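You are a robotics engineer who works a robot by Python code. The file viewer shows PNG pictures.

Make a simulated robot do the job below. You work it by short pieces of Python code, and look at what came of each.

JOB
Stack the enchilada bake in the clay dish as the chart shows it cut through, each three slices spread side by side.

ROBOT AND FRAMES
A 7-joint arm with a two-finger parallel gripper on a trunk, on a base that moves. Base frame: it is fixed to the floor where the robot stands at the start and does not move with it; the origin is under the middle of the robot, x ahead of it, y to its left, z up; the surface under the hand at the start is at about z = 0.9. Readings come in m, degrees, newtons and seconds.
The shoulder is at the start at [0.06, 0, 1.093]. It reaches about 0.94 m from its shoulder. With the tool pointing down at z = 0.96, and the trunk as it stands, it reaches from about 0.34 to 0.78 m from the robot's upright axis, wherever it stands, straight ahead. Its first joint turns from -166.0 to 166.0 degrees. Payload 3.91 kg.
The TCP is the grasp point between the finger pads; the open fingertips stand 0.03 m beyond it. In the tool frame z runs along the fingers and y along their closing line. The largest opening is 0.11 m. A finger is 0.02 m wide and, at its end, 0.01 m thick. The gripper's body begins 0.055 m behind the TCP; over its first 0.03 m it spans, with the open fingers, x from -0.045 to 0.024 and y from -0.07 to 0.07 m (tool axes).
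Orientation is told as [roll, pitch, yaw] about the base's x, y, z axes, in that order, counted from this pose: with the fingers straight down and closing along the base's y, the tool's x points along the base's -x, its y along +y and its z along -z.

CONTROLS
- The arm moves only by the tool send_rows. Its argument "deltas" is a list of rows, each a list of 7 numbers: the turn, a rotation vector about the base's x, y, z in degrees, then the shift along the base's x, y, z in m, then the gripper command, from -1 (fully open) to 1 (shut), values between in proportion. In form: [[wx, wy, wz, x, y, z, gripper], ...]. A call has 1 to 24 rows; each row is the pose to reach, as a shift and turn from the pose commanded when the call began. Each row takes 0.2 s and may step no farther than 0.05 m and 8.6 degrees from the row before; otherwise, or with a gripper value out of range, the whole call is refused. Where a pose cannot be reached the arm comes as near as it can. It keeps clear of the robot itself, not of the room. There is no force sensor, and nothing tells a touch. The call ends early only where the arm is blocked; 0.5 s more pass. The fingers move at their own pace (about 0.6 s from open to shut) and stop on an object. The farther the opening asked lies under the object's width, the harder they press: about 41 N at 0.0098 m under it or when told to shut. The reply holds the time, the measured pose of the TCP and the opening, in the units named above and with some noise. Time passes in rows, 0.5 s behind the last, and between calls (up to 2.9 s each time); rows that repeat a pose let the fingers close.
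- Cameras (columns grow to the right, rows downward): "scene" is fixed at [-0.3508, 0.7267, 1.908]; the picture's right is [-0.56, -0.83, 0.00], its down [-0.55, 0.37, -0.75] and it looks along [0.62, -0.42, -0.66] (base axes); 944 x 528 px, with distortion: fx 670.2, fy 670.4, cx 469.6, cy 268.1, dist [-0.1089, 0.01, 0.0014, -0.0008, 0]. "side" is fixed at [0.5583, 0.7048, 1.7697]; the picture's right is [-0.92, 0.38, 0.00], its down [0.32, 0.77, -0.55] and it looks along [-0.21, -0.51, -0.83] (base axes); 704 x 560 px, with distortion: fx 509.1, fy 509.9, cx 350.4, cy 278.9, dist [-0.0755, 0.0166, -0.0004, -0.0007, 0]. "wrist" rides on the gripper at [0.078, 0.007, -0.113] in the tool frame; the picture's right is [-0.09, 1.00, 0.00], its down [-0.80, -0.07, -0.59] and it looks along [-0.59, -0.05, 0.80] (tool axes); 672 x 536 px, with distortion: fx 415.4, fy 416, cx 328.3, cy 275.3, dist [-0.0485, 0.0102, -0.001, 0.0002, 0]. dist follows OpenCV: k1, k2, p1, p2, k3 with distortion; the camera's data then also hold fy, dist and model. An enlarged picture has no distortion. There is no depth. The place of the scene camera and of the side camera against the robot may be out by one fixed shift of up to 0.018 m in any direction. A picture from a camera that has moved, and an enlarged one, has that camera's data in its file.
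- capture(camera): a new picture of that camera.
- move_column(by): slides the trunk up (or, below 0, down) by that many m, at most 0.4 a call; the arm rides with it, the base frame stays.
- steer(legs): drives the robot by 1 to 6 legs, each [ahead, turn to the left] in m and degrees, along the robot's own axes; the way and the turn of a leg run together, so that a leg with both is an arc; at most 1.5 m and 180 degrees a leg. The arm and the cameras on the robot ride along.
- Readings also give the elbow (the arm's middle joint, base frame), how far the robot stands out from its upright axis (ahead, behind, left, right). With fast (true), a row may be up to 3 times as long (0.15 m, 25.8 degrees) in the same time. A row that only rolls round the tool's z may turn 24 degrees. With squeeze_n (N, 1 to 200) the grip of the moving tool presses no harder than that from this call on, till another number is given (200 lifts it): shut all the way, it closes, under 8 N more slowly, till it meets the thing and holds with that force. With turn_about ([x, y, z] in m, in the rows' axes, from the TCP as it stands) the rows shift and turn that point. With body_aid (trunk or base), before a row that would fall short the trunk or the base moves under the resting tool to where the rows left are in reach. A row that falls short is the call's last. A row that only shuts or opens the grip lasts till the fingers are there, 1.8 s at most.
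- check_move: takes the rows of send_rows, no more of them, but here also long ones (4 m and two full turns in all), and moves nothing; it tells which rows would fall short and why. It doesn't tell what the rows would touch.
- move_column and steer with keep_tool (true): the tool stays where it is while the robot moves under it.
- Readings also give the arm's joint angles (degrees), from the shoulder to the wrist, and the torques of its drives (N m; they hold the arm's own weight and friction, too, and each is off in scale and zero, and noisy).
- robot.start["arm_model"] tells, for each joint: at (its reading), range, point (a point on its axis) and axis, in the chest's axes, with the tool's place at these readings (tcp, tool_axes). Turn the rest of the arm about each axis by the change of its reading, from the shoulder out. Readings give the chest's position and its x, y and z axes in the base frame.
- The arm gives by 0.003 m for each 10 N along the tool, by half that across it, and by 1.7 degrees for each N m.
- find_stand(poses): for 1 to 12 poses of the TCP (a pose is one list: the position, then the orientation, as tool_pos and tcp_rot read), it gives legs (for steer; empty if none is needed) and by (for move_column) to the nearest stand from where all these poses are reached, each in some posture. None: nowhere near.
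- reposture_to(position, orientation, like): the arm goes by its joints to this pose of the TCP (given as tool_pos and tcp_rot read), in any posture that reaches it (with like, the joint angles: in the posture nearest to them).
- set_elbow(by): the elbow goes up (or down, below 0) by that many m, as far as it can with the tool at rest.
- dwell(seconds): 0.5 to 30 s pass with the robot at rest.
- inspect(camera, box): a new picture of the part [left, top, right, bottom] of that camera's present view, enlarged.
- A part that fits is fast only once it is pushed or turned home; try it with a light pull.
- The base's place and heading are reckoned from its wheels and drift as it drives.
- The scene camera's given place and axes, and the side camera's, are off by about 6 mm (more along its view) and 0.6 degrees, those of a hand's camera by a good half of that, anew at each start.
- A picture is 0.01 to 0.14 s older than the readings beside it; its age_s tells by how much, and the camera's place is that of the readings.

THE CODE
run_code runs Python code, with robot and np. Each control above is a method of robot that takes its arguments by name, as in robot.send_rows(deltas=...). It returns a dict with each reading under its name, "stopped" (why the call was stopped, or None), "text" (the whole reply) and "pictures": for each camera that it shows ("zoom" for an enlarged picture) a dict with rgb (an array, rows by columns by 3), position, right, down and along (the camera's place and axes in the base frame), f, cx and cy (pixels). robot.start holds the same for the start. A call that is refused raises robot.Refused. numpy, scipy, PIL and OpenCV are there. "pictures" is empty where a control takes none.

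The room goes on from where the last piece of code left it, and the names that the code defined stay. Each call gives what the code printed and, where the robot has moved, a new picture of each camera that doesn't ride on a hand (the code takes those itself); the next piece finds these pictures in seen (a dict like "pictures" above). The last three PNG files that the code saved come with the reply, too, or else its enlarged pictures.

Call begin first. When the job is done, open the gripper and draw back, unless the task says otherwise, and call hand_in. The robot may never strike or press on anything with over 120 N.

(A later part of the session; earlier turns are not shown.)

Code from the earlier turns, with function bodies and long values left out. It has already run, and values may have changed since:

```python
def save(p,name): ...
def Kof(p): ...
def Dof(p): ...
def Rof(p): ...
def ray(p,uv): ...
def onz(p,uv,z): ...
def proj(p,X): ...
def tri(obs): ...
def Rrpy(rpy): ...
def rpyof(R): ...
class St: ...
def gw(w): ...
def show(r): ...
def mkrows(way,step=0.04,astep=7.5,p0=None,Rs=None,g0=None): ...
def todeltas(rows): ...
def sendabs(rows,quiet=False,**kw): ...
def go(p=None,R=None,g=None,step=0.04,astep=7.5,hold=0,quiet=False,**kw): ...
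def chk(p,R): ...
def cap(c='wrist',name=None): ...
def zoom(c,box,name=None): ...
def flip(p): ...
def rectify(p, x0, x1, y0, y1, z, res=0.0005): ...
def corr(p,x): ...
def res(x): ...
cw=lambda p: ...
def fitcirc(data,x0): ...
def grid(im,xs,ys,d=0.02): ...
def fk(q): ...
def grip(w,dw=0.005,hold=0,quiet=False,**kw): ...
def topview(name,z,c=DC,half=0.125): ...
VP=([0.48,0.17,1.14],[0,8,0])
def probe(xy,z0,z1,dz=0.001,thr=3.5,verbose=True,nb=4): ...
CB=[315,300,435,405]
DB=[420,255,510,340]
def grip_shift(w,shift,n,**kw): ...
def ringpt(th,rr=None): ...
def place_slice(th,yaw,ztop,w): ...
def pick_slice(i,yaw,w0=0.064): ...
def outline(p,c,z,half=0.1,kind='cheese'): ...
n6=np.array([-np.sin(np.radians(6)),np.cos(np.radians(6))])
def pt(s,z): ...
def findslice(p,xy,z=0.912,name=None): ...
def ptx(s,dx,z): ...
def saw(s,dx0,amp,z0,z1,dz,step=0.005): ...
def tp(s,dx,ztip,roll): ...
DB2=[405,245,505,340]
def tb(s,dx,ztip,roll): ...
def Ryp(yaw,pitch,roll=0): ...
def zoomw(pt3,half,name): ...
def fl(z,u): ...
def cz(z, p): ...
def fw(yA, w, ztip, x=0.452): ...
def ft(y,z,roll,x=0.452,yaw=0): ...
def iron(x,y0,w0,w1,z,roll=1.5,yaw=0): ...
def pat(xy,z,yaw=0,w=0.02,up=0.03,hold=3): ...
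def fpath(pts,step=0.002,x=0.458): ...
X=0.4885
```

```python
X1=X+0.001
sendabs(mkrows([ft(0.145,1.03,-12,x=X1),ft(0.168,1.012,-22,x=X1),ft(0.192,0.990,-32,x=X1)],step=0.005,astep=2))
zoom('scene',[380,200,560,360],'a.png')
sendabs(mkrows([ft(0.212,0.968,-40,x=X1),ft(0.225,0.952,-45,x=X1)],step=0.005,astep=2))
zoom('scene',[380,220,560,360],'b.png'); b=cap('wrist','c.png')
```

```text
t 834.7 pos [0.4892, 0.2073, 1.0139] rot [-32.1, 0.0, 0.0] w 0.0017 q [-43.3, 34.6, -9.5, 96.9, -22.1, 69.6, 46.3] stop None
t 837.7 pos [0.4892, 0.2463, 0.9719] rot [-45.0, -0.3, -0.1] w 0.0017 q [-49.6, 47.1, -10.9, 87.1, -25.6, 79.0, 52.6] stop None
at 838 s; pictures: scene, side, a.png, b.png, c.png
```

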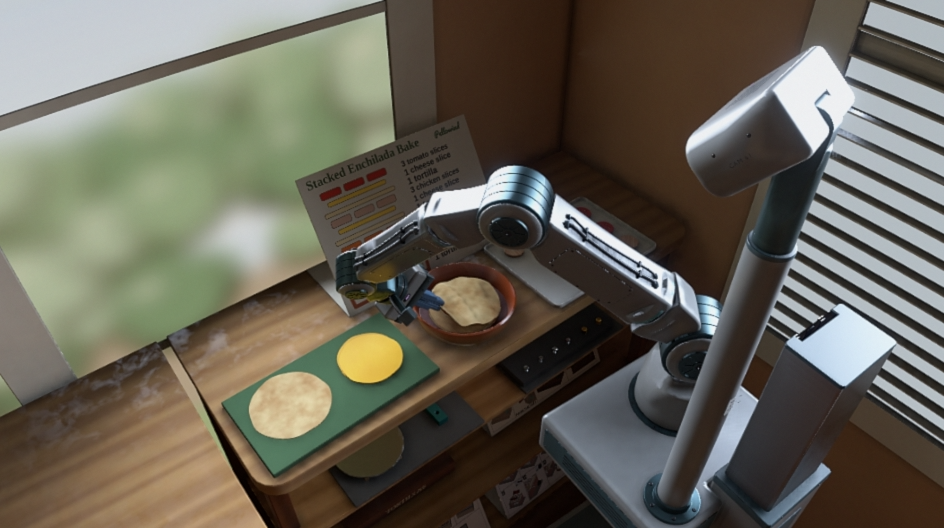

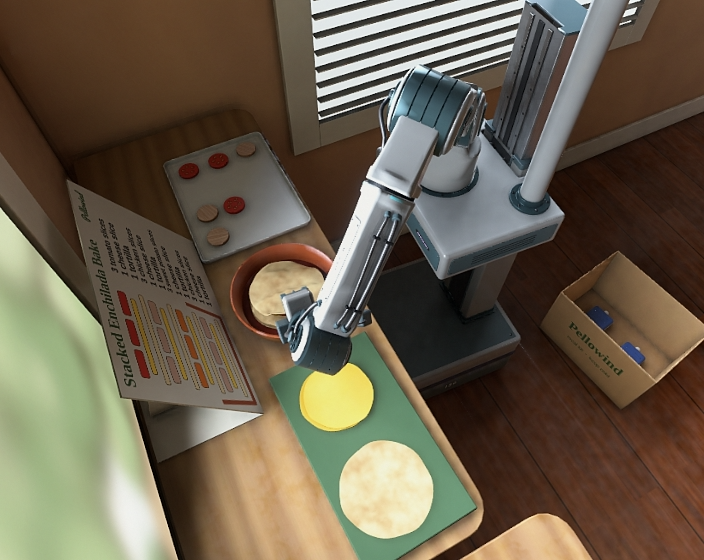

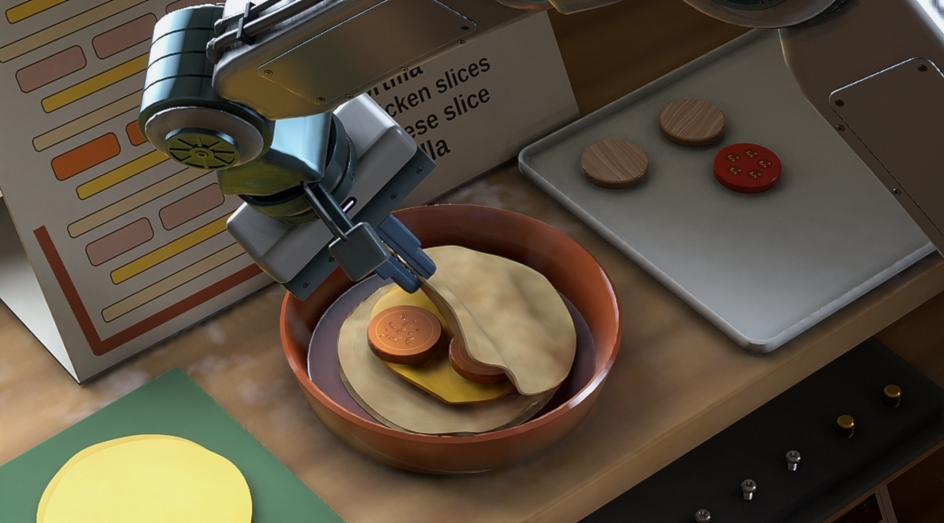

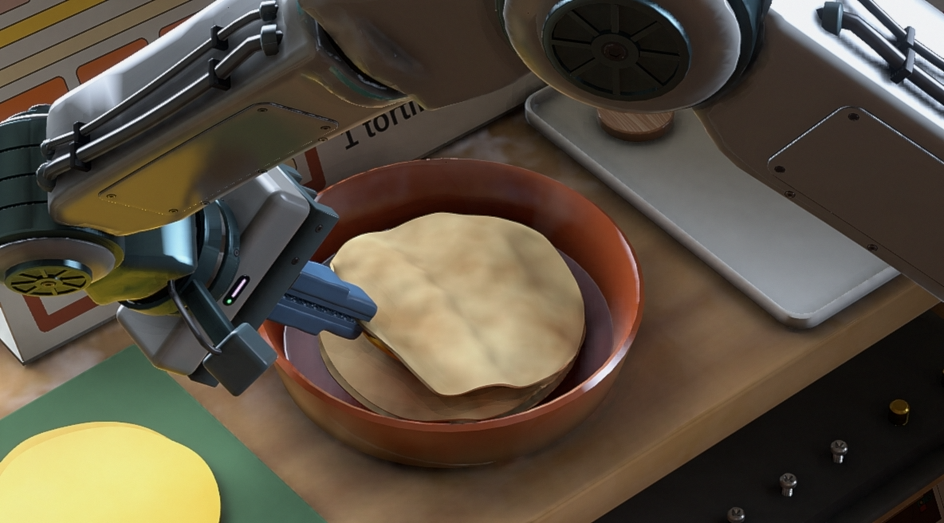

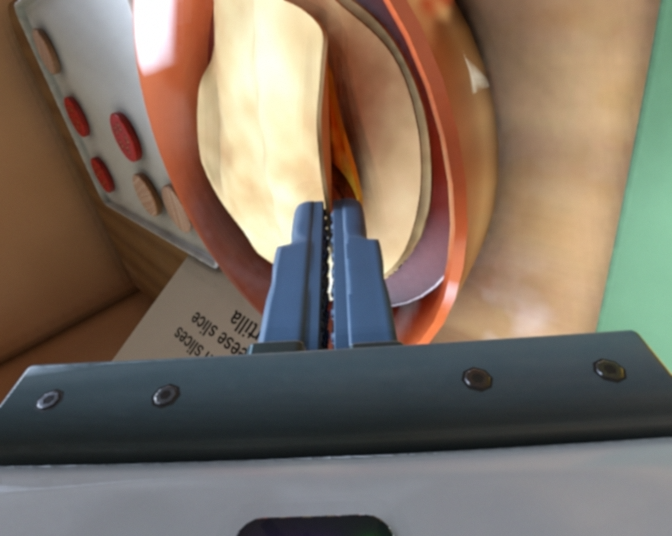

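```python
sendabs(mkrows([ft(0.231,0.9445,-45,x=X1)],step=0.003,astep=2))
grip(0.009,dw=0.004,hold=1)
sendabs(mkrows([ft(0.247,0.958,-45,x=X1),ft(0.26,0.985,-40,x=X1),ft(0.24,1.02,-15,x=X1)],step=0.008,astep=5))
go(*VP,g=-1)
p=topview('a.png',0.933)
zoom('scene',DB,'b.png'); zoom('side',[230,240,345,340],'c.png')
```

```text
t 839.0 pos [0.4898, 0.2522, 0.9653] rot [-45.0, -0.2, -0.1] w 0.0017 q [-49.8, 48.2, -10.7, 86.2, -25.3, 79.0, 52.9] stop None
t 839.8 pos [0.4899, 0.2525, 0.9649] rot [-45.1, -0.3, -0.1] w 0.0096 q [-49.8, 48.2, -10.7, 86.2, -25.3, 79.0, 52.9] stop None
  tq [-0.5, -19.91, -1.58, -6.05, -0.46, 0.81, 0.0]
t 843.1 pos [0.4892, 0.2476, 1.0491] rot [-14.9, -0.1, 0.1] w 0.0096 q [-38.4, 28.3, -4.5, 96.2, -11.3, 64.4, 39.8] stop None
t 844.5 pos [0.4785, 0.1705, 1.1408] rot [0.1, 7.8, 0.2] w 0.1101 q [-23.4, 16.2, -3.1, 97.8, 3.8, 73.3, 18.9] stop None
at 844 s; pictures: scene, side, a.png, b.png, c.png
```

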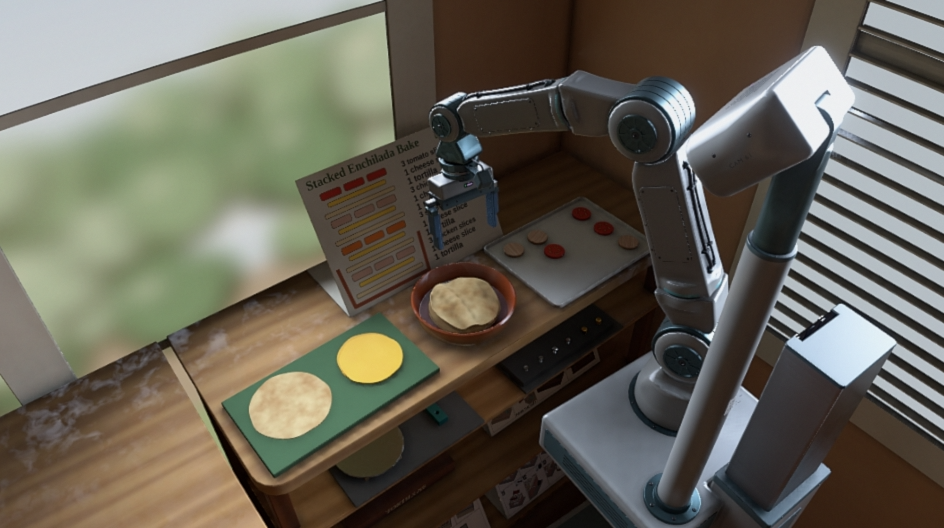

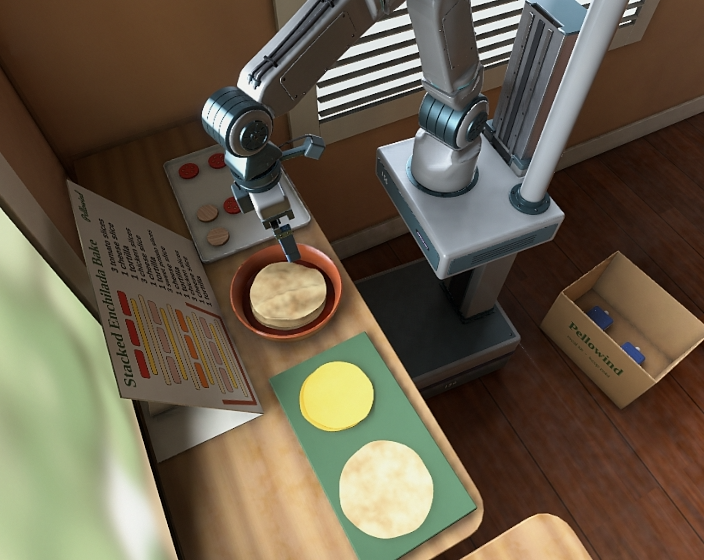

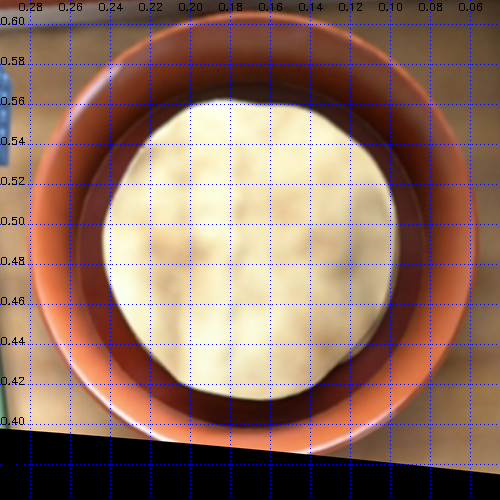

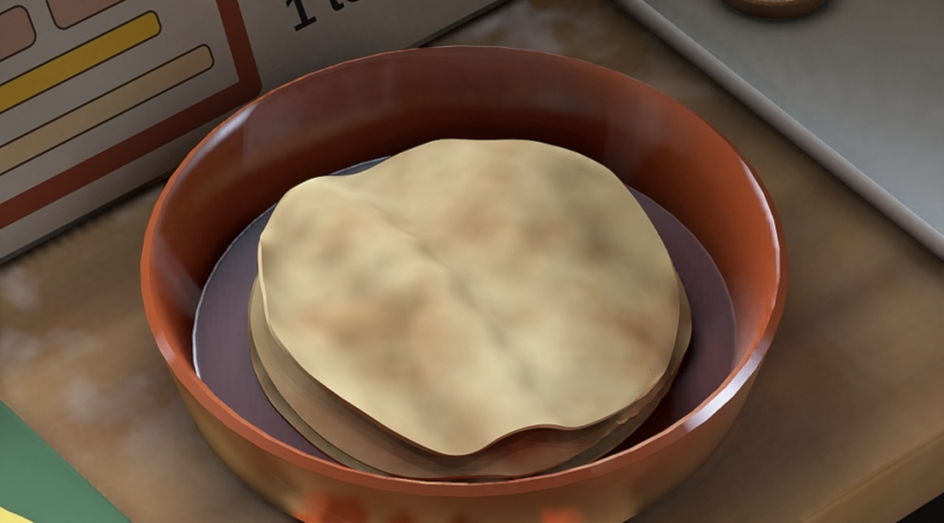

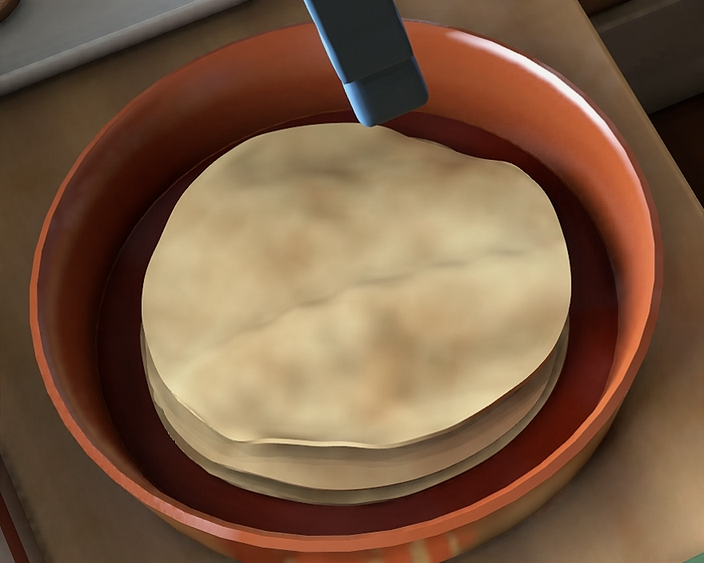

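```python
R=Rrpy([-8,0,0]);w=0.056
def tipc(x,y,z,R): return np.array([x,y,z])-0.03*R[:,2]
go(tipc(0.492,0.203,0.97,R),R,g=gw(w),quiet=True)
go(tipc(0.492,0.203,0.945,R),step=0.008,quiet=True)
r0=go(tipc(0.492,0.203,0.937,R),step=0.003,quiet=True)
r=go(tipc(0.492,0.203,0.9305,R),step=0.002,hold=4);print(r0['joint torques'],r['joint torques'])
zoom('scene',DB,'a.png')
go(tipc(0.492,0.203,0.97,R),step=0.008,quiet=True)
go([0.4885,0.185,1.0],[0,0,90],g=gw(0.05),quiet=True)
r=pat((0.487,0.185),0.9635,yaw=90,w=0.05);print(r['joint torques'])
r=pat((0.487,0.187),0.9605,yaw=90,w=0.10);print(r['joint torques'])
go(*VP,g=-1)
zoom('scene',DB,'b.png'); zoom('side',[230,240,345,340],'c.png')
```

```text
t 849.6 pos [0.4911, 0.2067, 0.9597] rot [-8.0, 0.0, -0.1] w 0.0562 q [-32.1, 31.8, -4.4, 107.0, -6.8, 45.3, 33.3] stop None
[-0.63, -16.3, -0.67, -6.0, -0.1, 0.12, 0.04] [-0.58, -16.6, -0.09, -6.17, -0.07, 0.28, -0.02]
[-0.79, -15.12, 1.6, -5.91, 0.0, 0.1, -0.09]
[-0.57, -15.23, 1.39, -5.86, -0.13, 0.11, -0.05]
t 865.2 pos [0.4804, 0.1702, 1.1394] rot [0.0, 8.1, -0.1] w 0.1099 q [-18.9, 16.6, 2.2, 97.6, 2.5, 73.4, 20.3] stop None
at 865 s; pictures: scene, side, a.png, b.png, c.png
```

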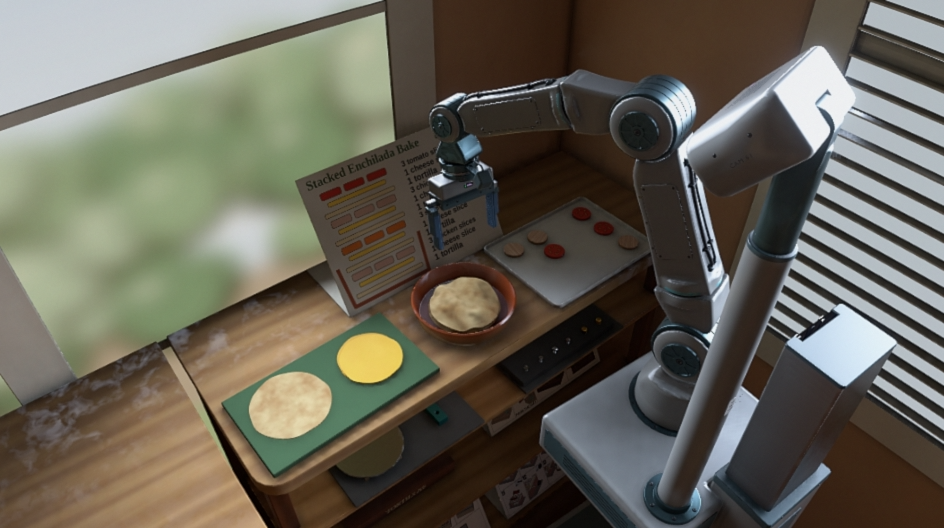

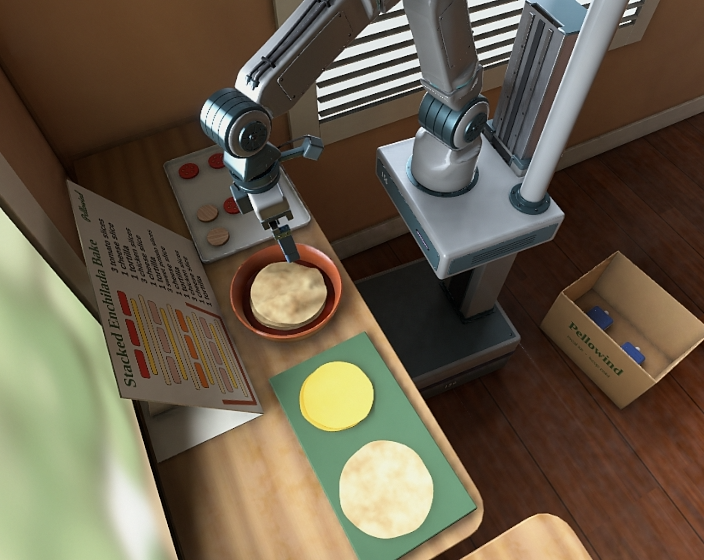

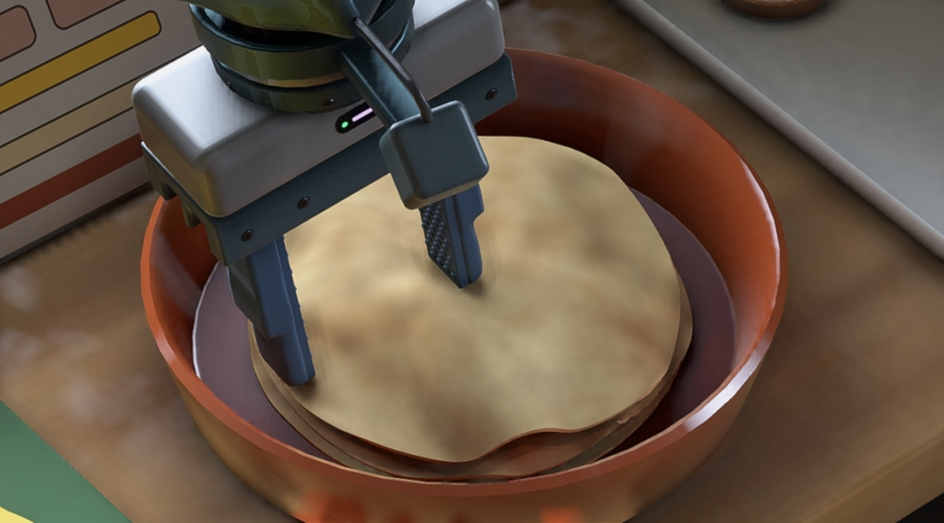

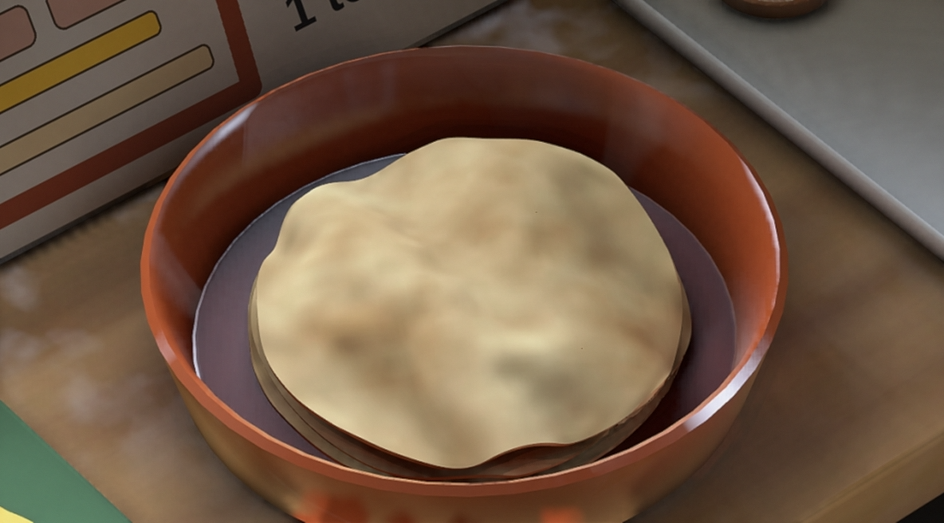

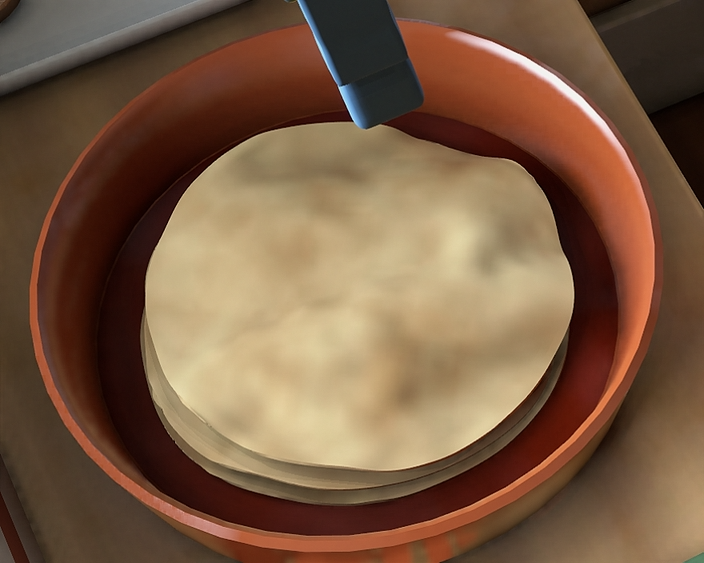

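```python
go([0.462,0.396,1.08],[0,8,0],g=-1)
p=cap('wrist');P=outline(p,(0.472,0.396),0.9165)
a,xs,ys=rectify(cw(p),0.39,0.555,0.315,0.48,0.9165);save(grid(a,xs,ys),'a.png')
zoom('scene',CB,'b.png')
```

```text
t 866.9 pos [0.4641, 0.3938, 1.0783] rot [0.0, 8.1, 0.0] w 0.1099 q [-37.6, 35.3, 7.5, 78.5, 1.4, 72.4, 43.5] stop None
x 0.40850000000001796 0.5425000000000032 y 0.33349999999999985 0.45999999999999996 centroid [0.4748 0.3974]
at 867 s; pictures: scene, side, a.png, b.png
```

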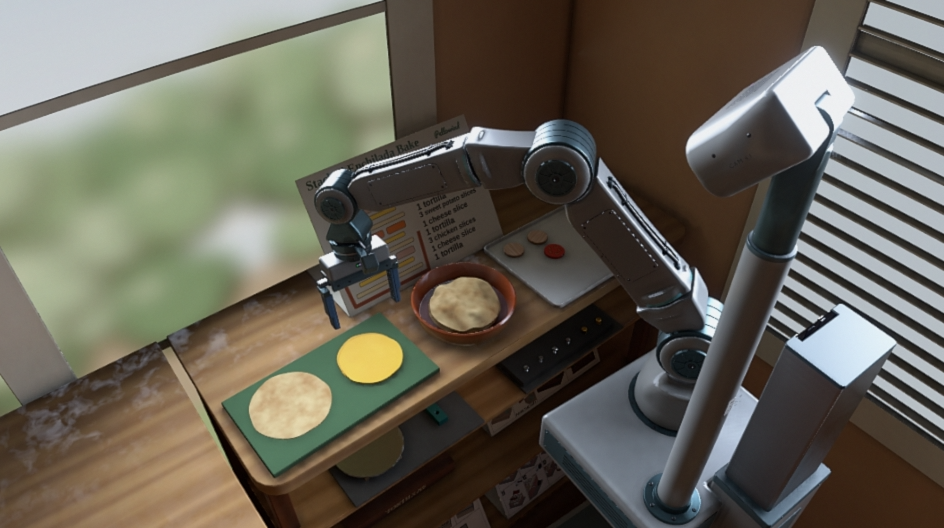

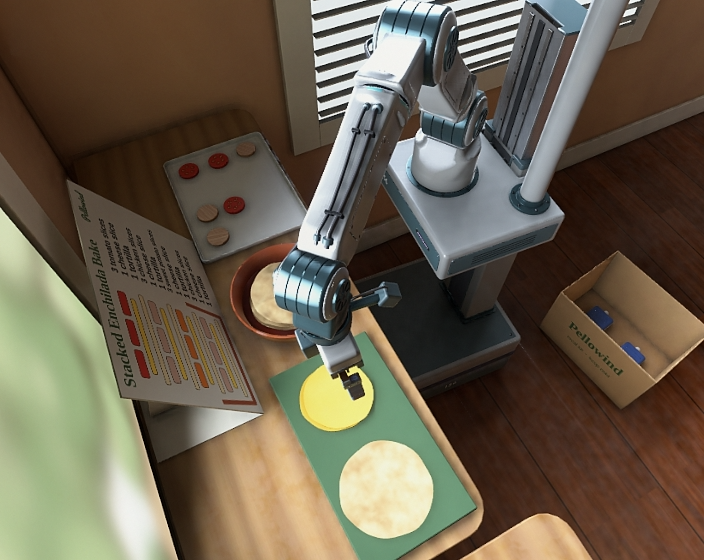

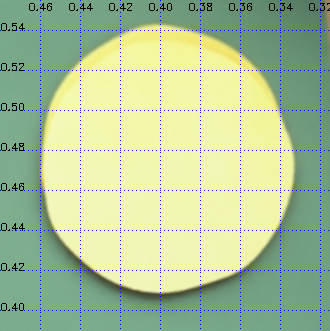

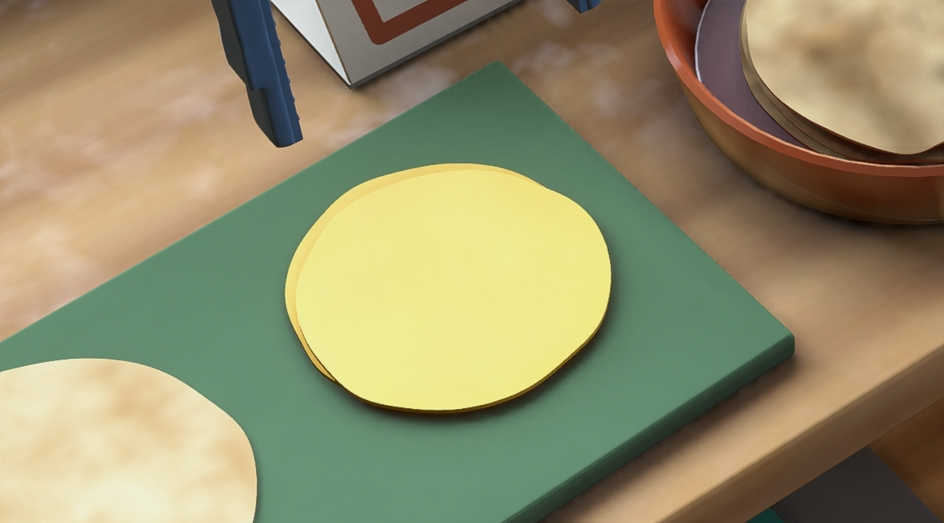

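```python
cc=np.array([0.471,0.3953])+n6*0.009
go([*cc,1.0],[0,0,6],g=gw(0.078),squeeze_n=200,quiet=True)
go([*cc,0.956],step=0.015,quiet=True)
o=probe(cc,0.953,0.941,thr=7.5)
grip(0.054,dw=0.004)
zoom('scene',CB,'a.png');cap('wrist','b.png')
```

```text
0.9530 -0.2mm -0.0N | 0.9520 -2.0mm -0.4N | 0.9510 -0.8mm -0.3N | 0.9500 -1.6mm 0.3N | 0.9490 0.3mm -0.0N | 0.9480 -0.7mm 0.2N | 0.9470 0.4mm 0.2N | 0.9460 1.1mm 2.1N | 0.9450 2.0mm 3.8N | 0.9440 2.9mm 6.0N | 0.9430 3.9mm 8.0N
t 876.4 pos [0.4707, 0.404, 0.9462] rot [0.1, -0.5, 6.2] w 0.0548 q [-40.9, 42.8, 5.5, 88.3, -5.3, 48.9, 42.3] stop None
  tq [-0.74, -15.07, 0.55, -4.67, 0.09, 0.18, 0.06]
at 876 s; pictures: scene, side, a.png, b.png
```

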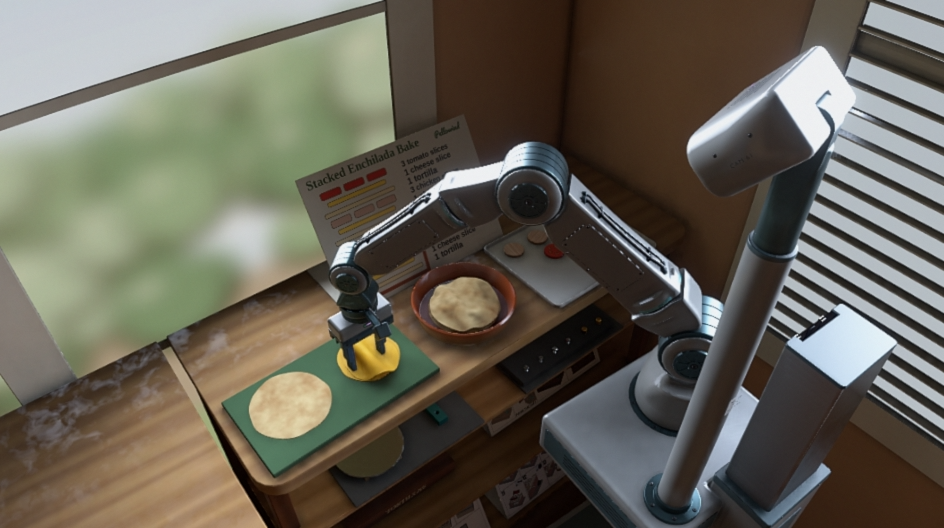

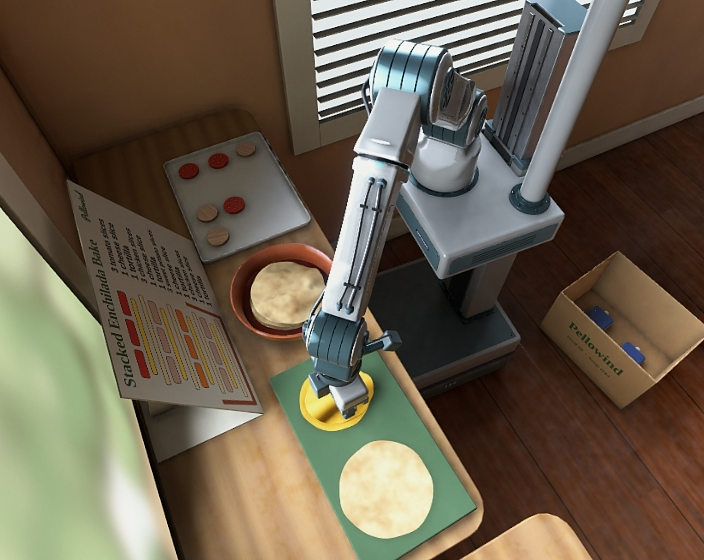

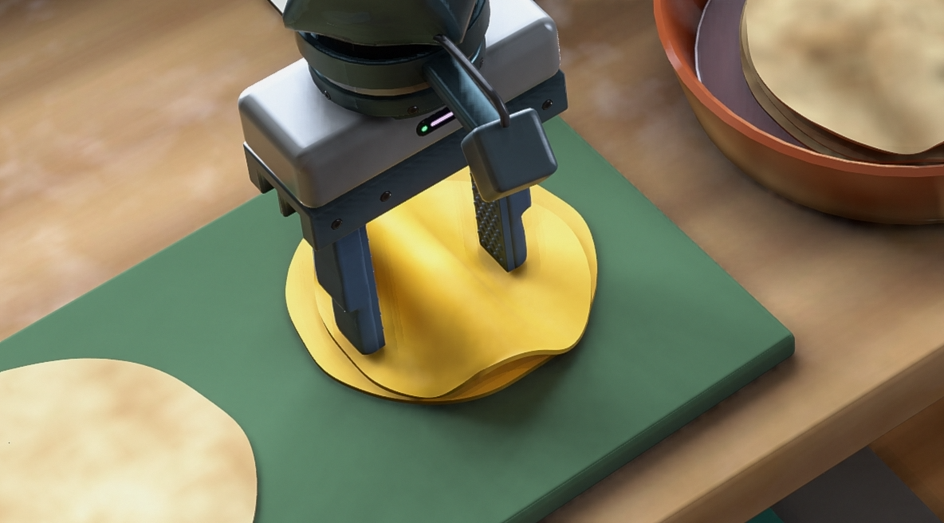

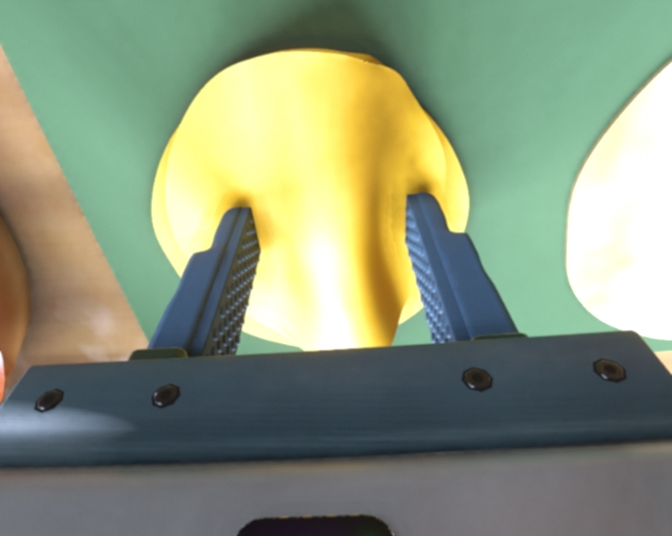

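```python
grip(0.010,dw=0.004,quiet=True)
grip(0.0045,dw=0.0055,hold=2)
go([*cc,0.955],step=0.003,quiet=True)
go([*cc,1.0],step=0.008)
zoom('scene',CB,'a.png')
go([*cc,1.07],step=0.02,quiet=True)
go(pt(-0.013,1.07),step=0.025,quiet=True)
go(pt(-0.013,1.012),step=0.012)
zoom('scene',DB2,'b.png');cap('wrist','c.png')
```

```text
t 881.6 pos [0.471, 0.4039, 0.9463] rot [0.1, -0.4, 6.1] w 0.005 q [-40.9, 42.8, 5.6, 88.2, -5.2, 48.9, 42.2] stop None
  tq [-0.74, -15.78, 0.85, -4.07, 0.01, 0.27, 0.01]
t 884.6 pos [0.469, 0.4032, 1.0] rot [0.0, -0.3, 6.0] w 0.0049 q [-40.7, 38.4, 5.9, 86.5, -4.6, 55.2, 41.8] stop None
t 890.2 pos [0.4895, 0.1548, 1.0123] rot [0.0, -0.3, 6.0] w 0.0049 q [-18.0, 22.3, 2.1, 112.0, -1.2, 45.5, 14.7] stop None
at 890 s; pictures: scene, side, a.png, b.png, c.png
```

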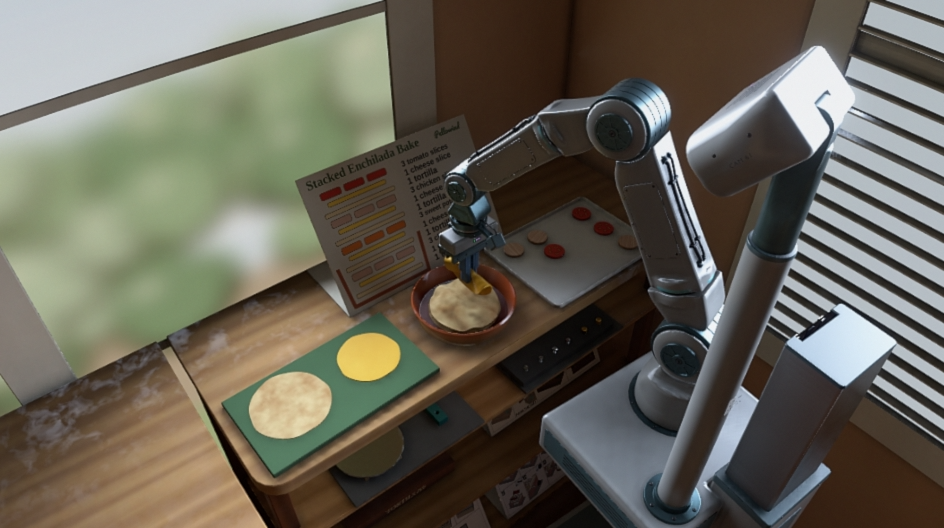

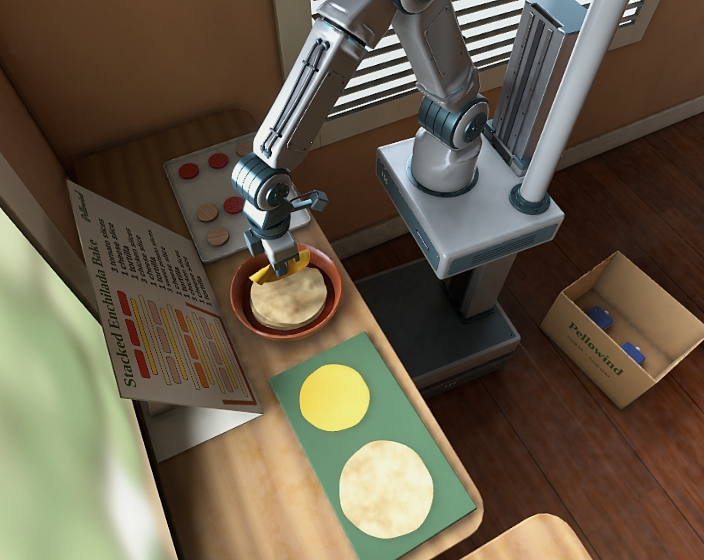

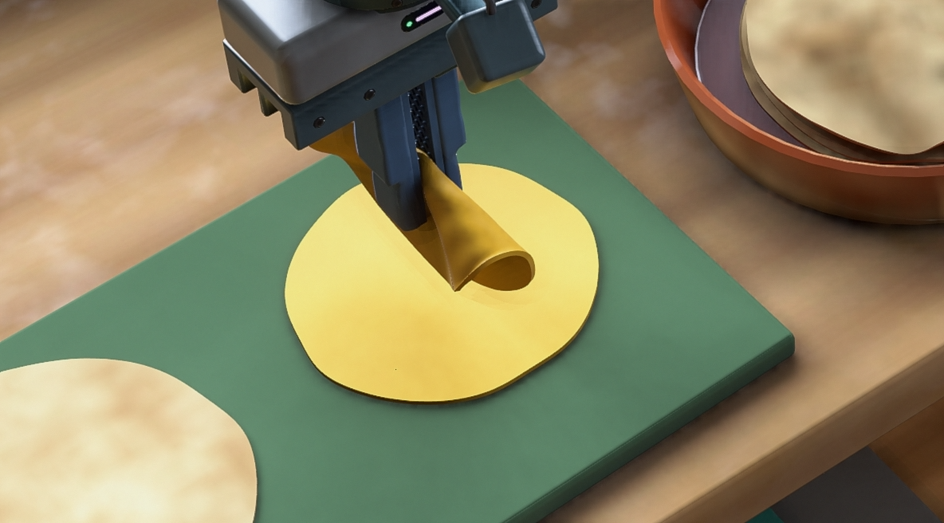

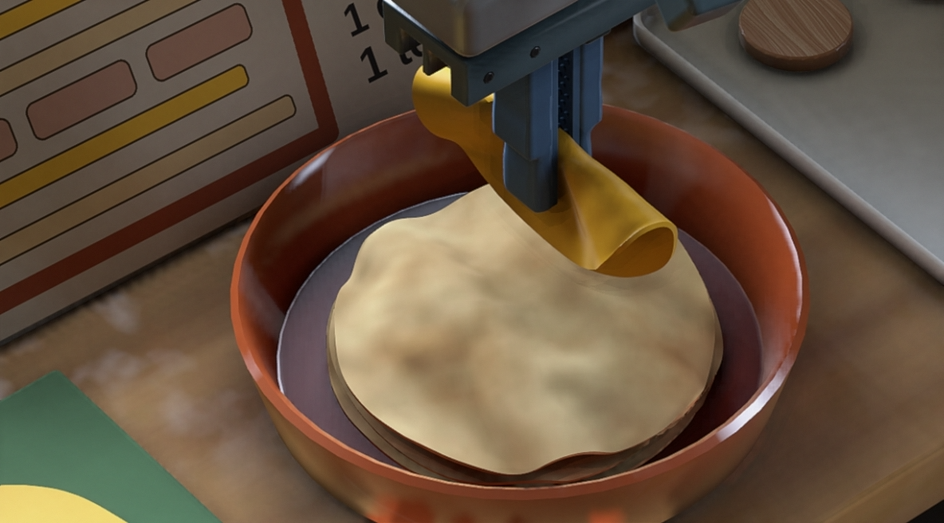

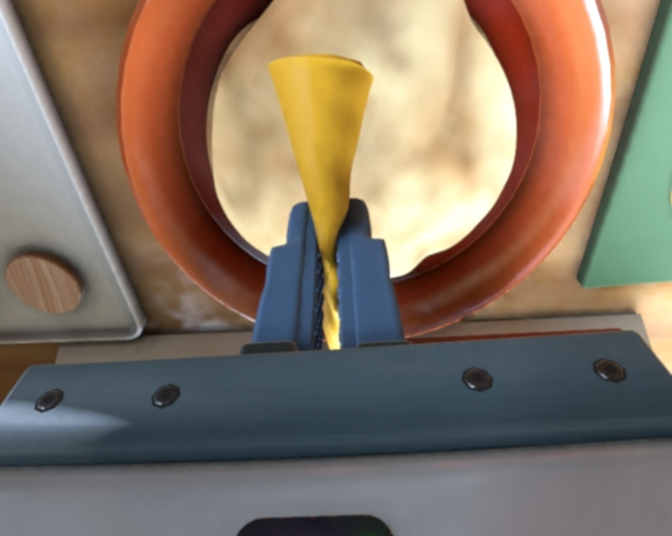

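```python
way=[(-0.013,1.0005),(-0.011,0.997),(-0.003,0.9935),(0.009,0.9865)]
sendabs(mkrows([(pt(s,z),None,None) for s,z in way],step=0.003))
zoom('scene',DB2,'a.png');cap('wrist','b.png');zoom('side',[230,240,345,340],'c.png')
```

```text
t 893.4 pos [0.4875, 0.1778, 0.9868] rot [0.0, -0.3, 6.0] w 0.005 q [-20.7, 25.6, 2.4, 112.0, -1.6, 42.3, 17.9] stop None
at 893 s; pictures: scene, side, a.png, b.png, c.png
```

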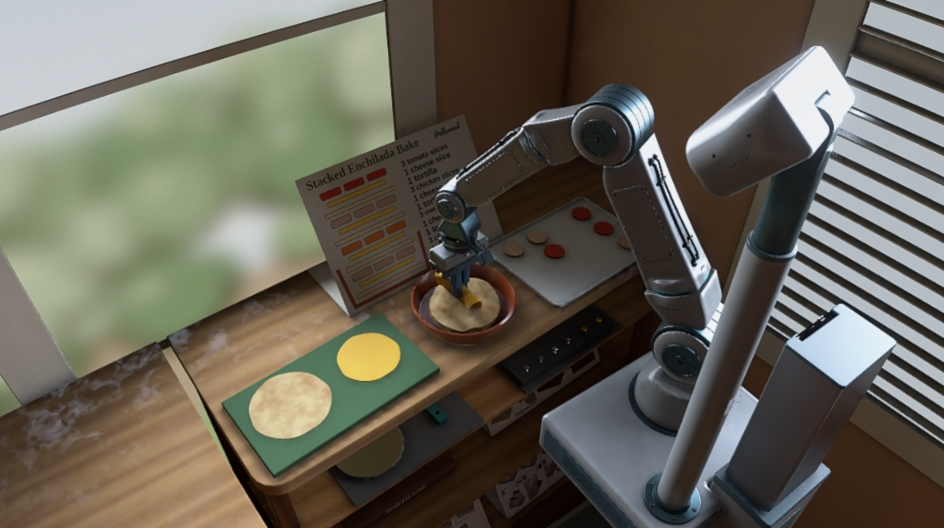

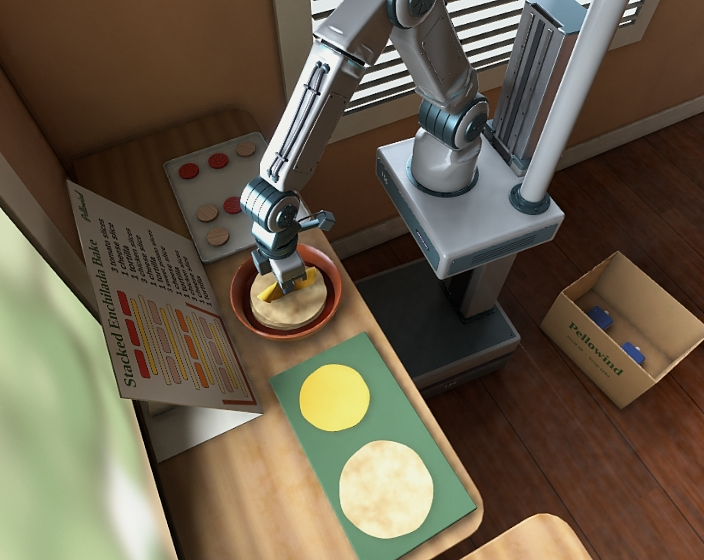

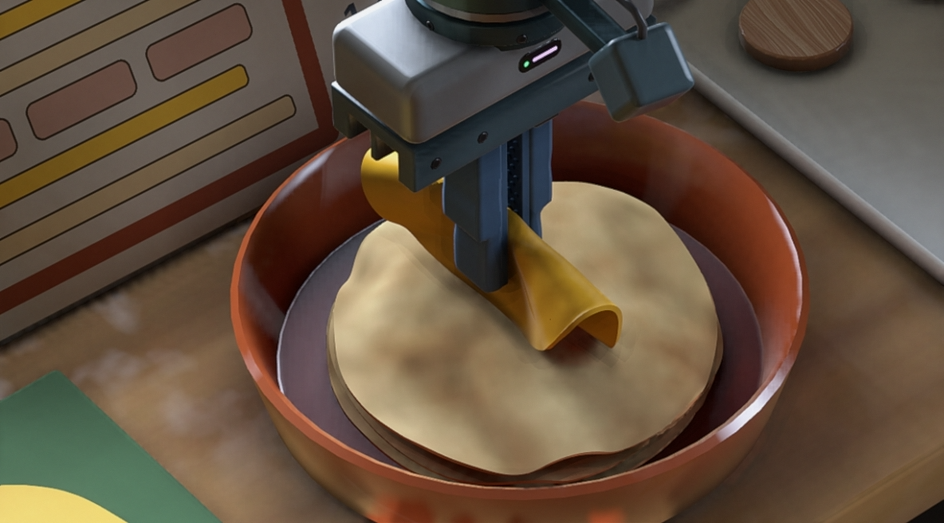

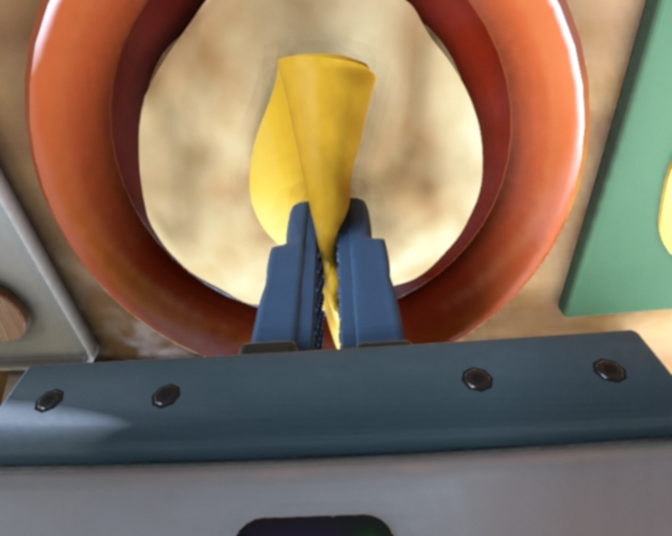

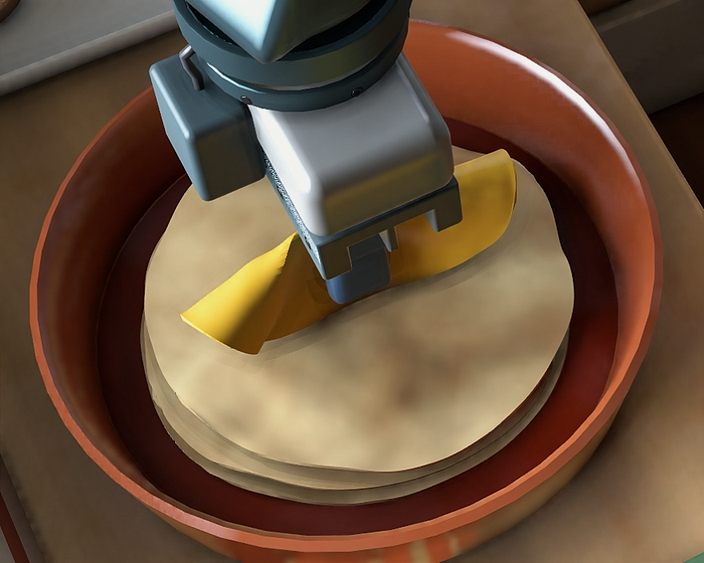

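```python
way=[(0.018,0.984),(0.026,0.9815),(0.026,0.978)]
sendabs(mkrows([(pt(s,z),None,None) for s,z in way],step=0.003))
zoom('scene',DB2,'a.png')
way=[(0.023,0.9755),(0.016,0.972),(0.013,0.9705)]
sendabs(mkrows([(pt(s,z),None,None) for s,z in way],step=0.003))
zoom('scene',DB2,'b.png');cap('wrist','c.png')
```

```text
t 895.7 pos [0.4843, 0.1945, 0.9769] rot [0.0, -0.3, 6.0] w 0.005 q [-22.5, 26.9, 2.5, 111.6, -1.8, 41.4, 19.9] stop None
t 897.5 pos [0.4853, 0.181, 0.9692] rot [0.0, -0.3, 6.0] w 0.0054 q [-21.0, 27.3, 2.4, 112.5, -1.7, 40.0, 18.4] stop None
at 898 s; pictures: scene, side, a.png, b.png, c.png
```

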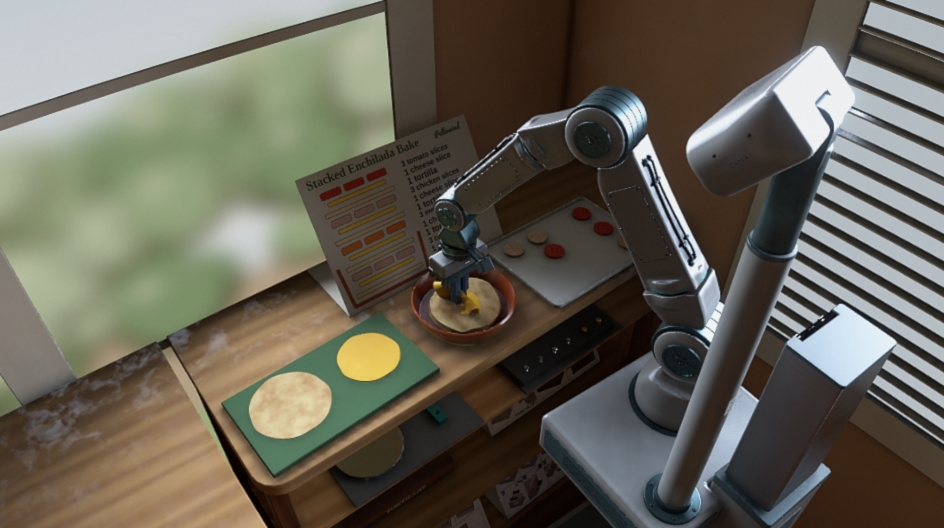

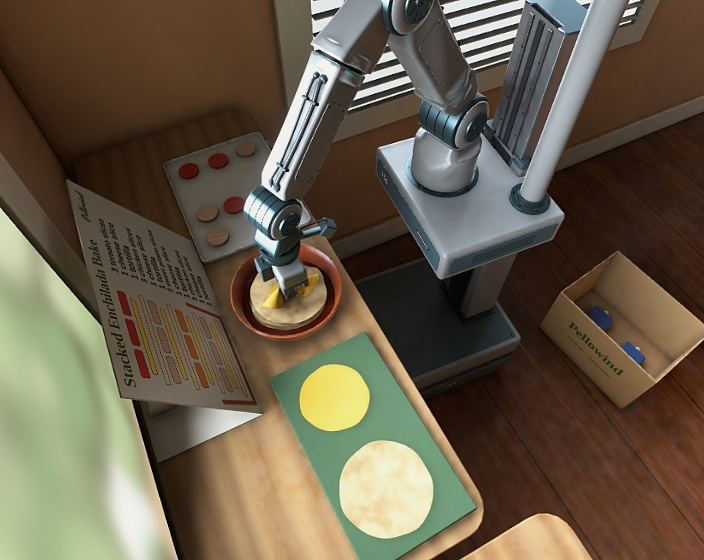

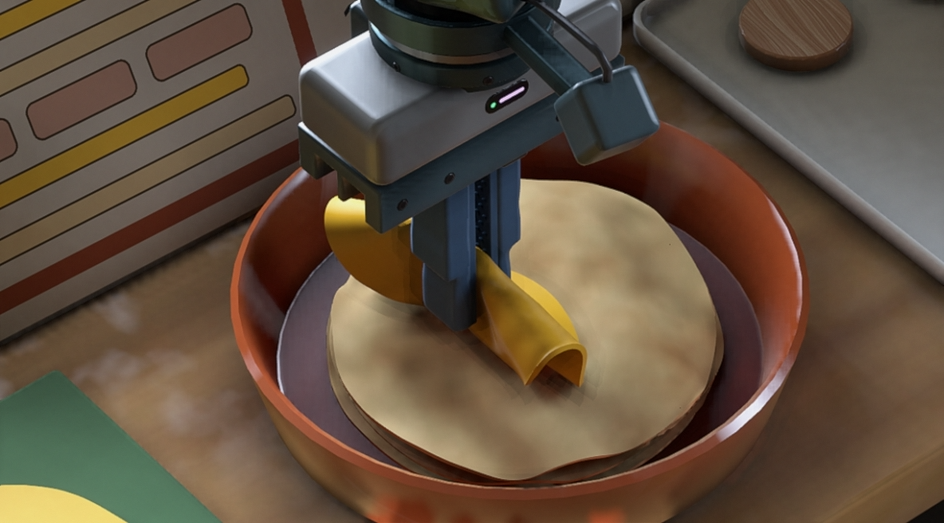

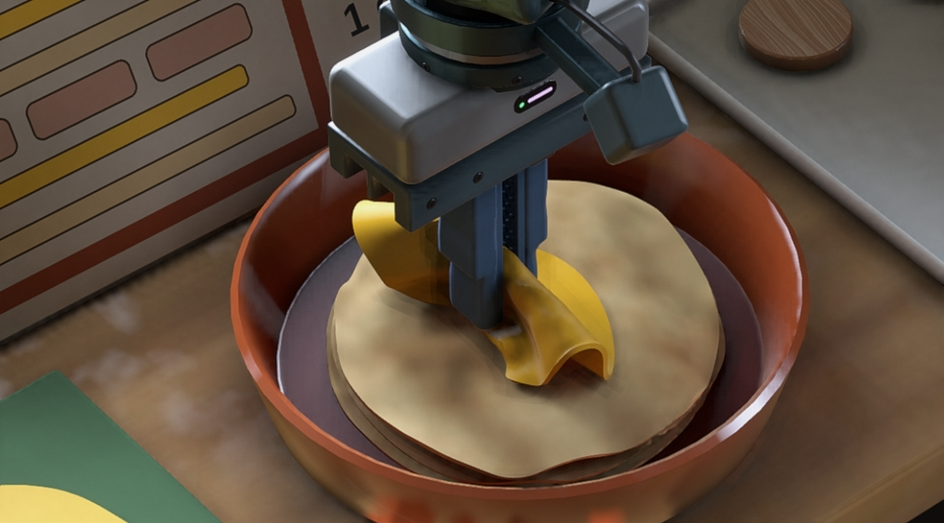

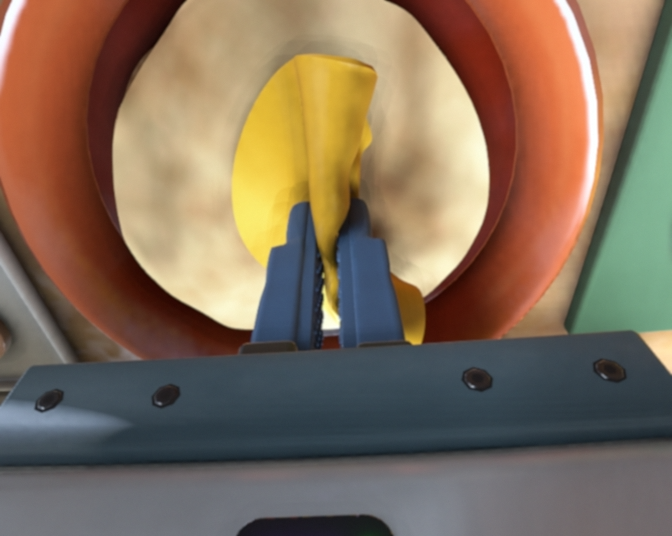

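```python
zoom('side',[255,265,325,325],'a.png')
go(pt(0.014,0.987),step=0.004)
zoom('scene',[425,270,505,330],'b.png');zoom('side',[255,265,325,325],'c.png')
```

```text
t 899.0 pos [0.4876, 0.1801, 0.9863] rot [0.0, -0.3, 6.0] w 0.0053 q [-21.0, 25.7, 2.5, 111.8, -1.7, 42.3, 18.3] stop None
at 899 s; pictures: scene, side, a.png, b.png, c.png
```

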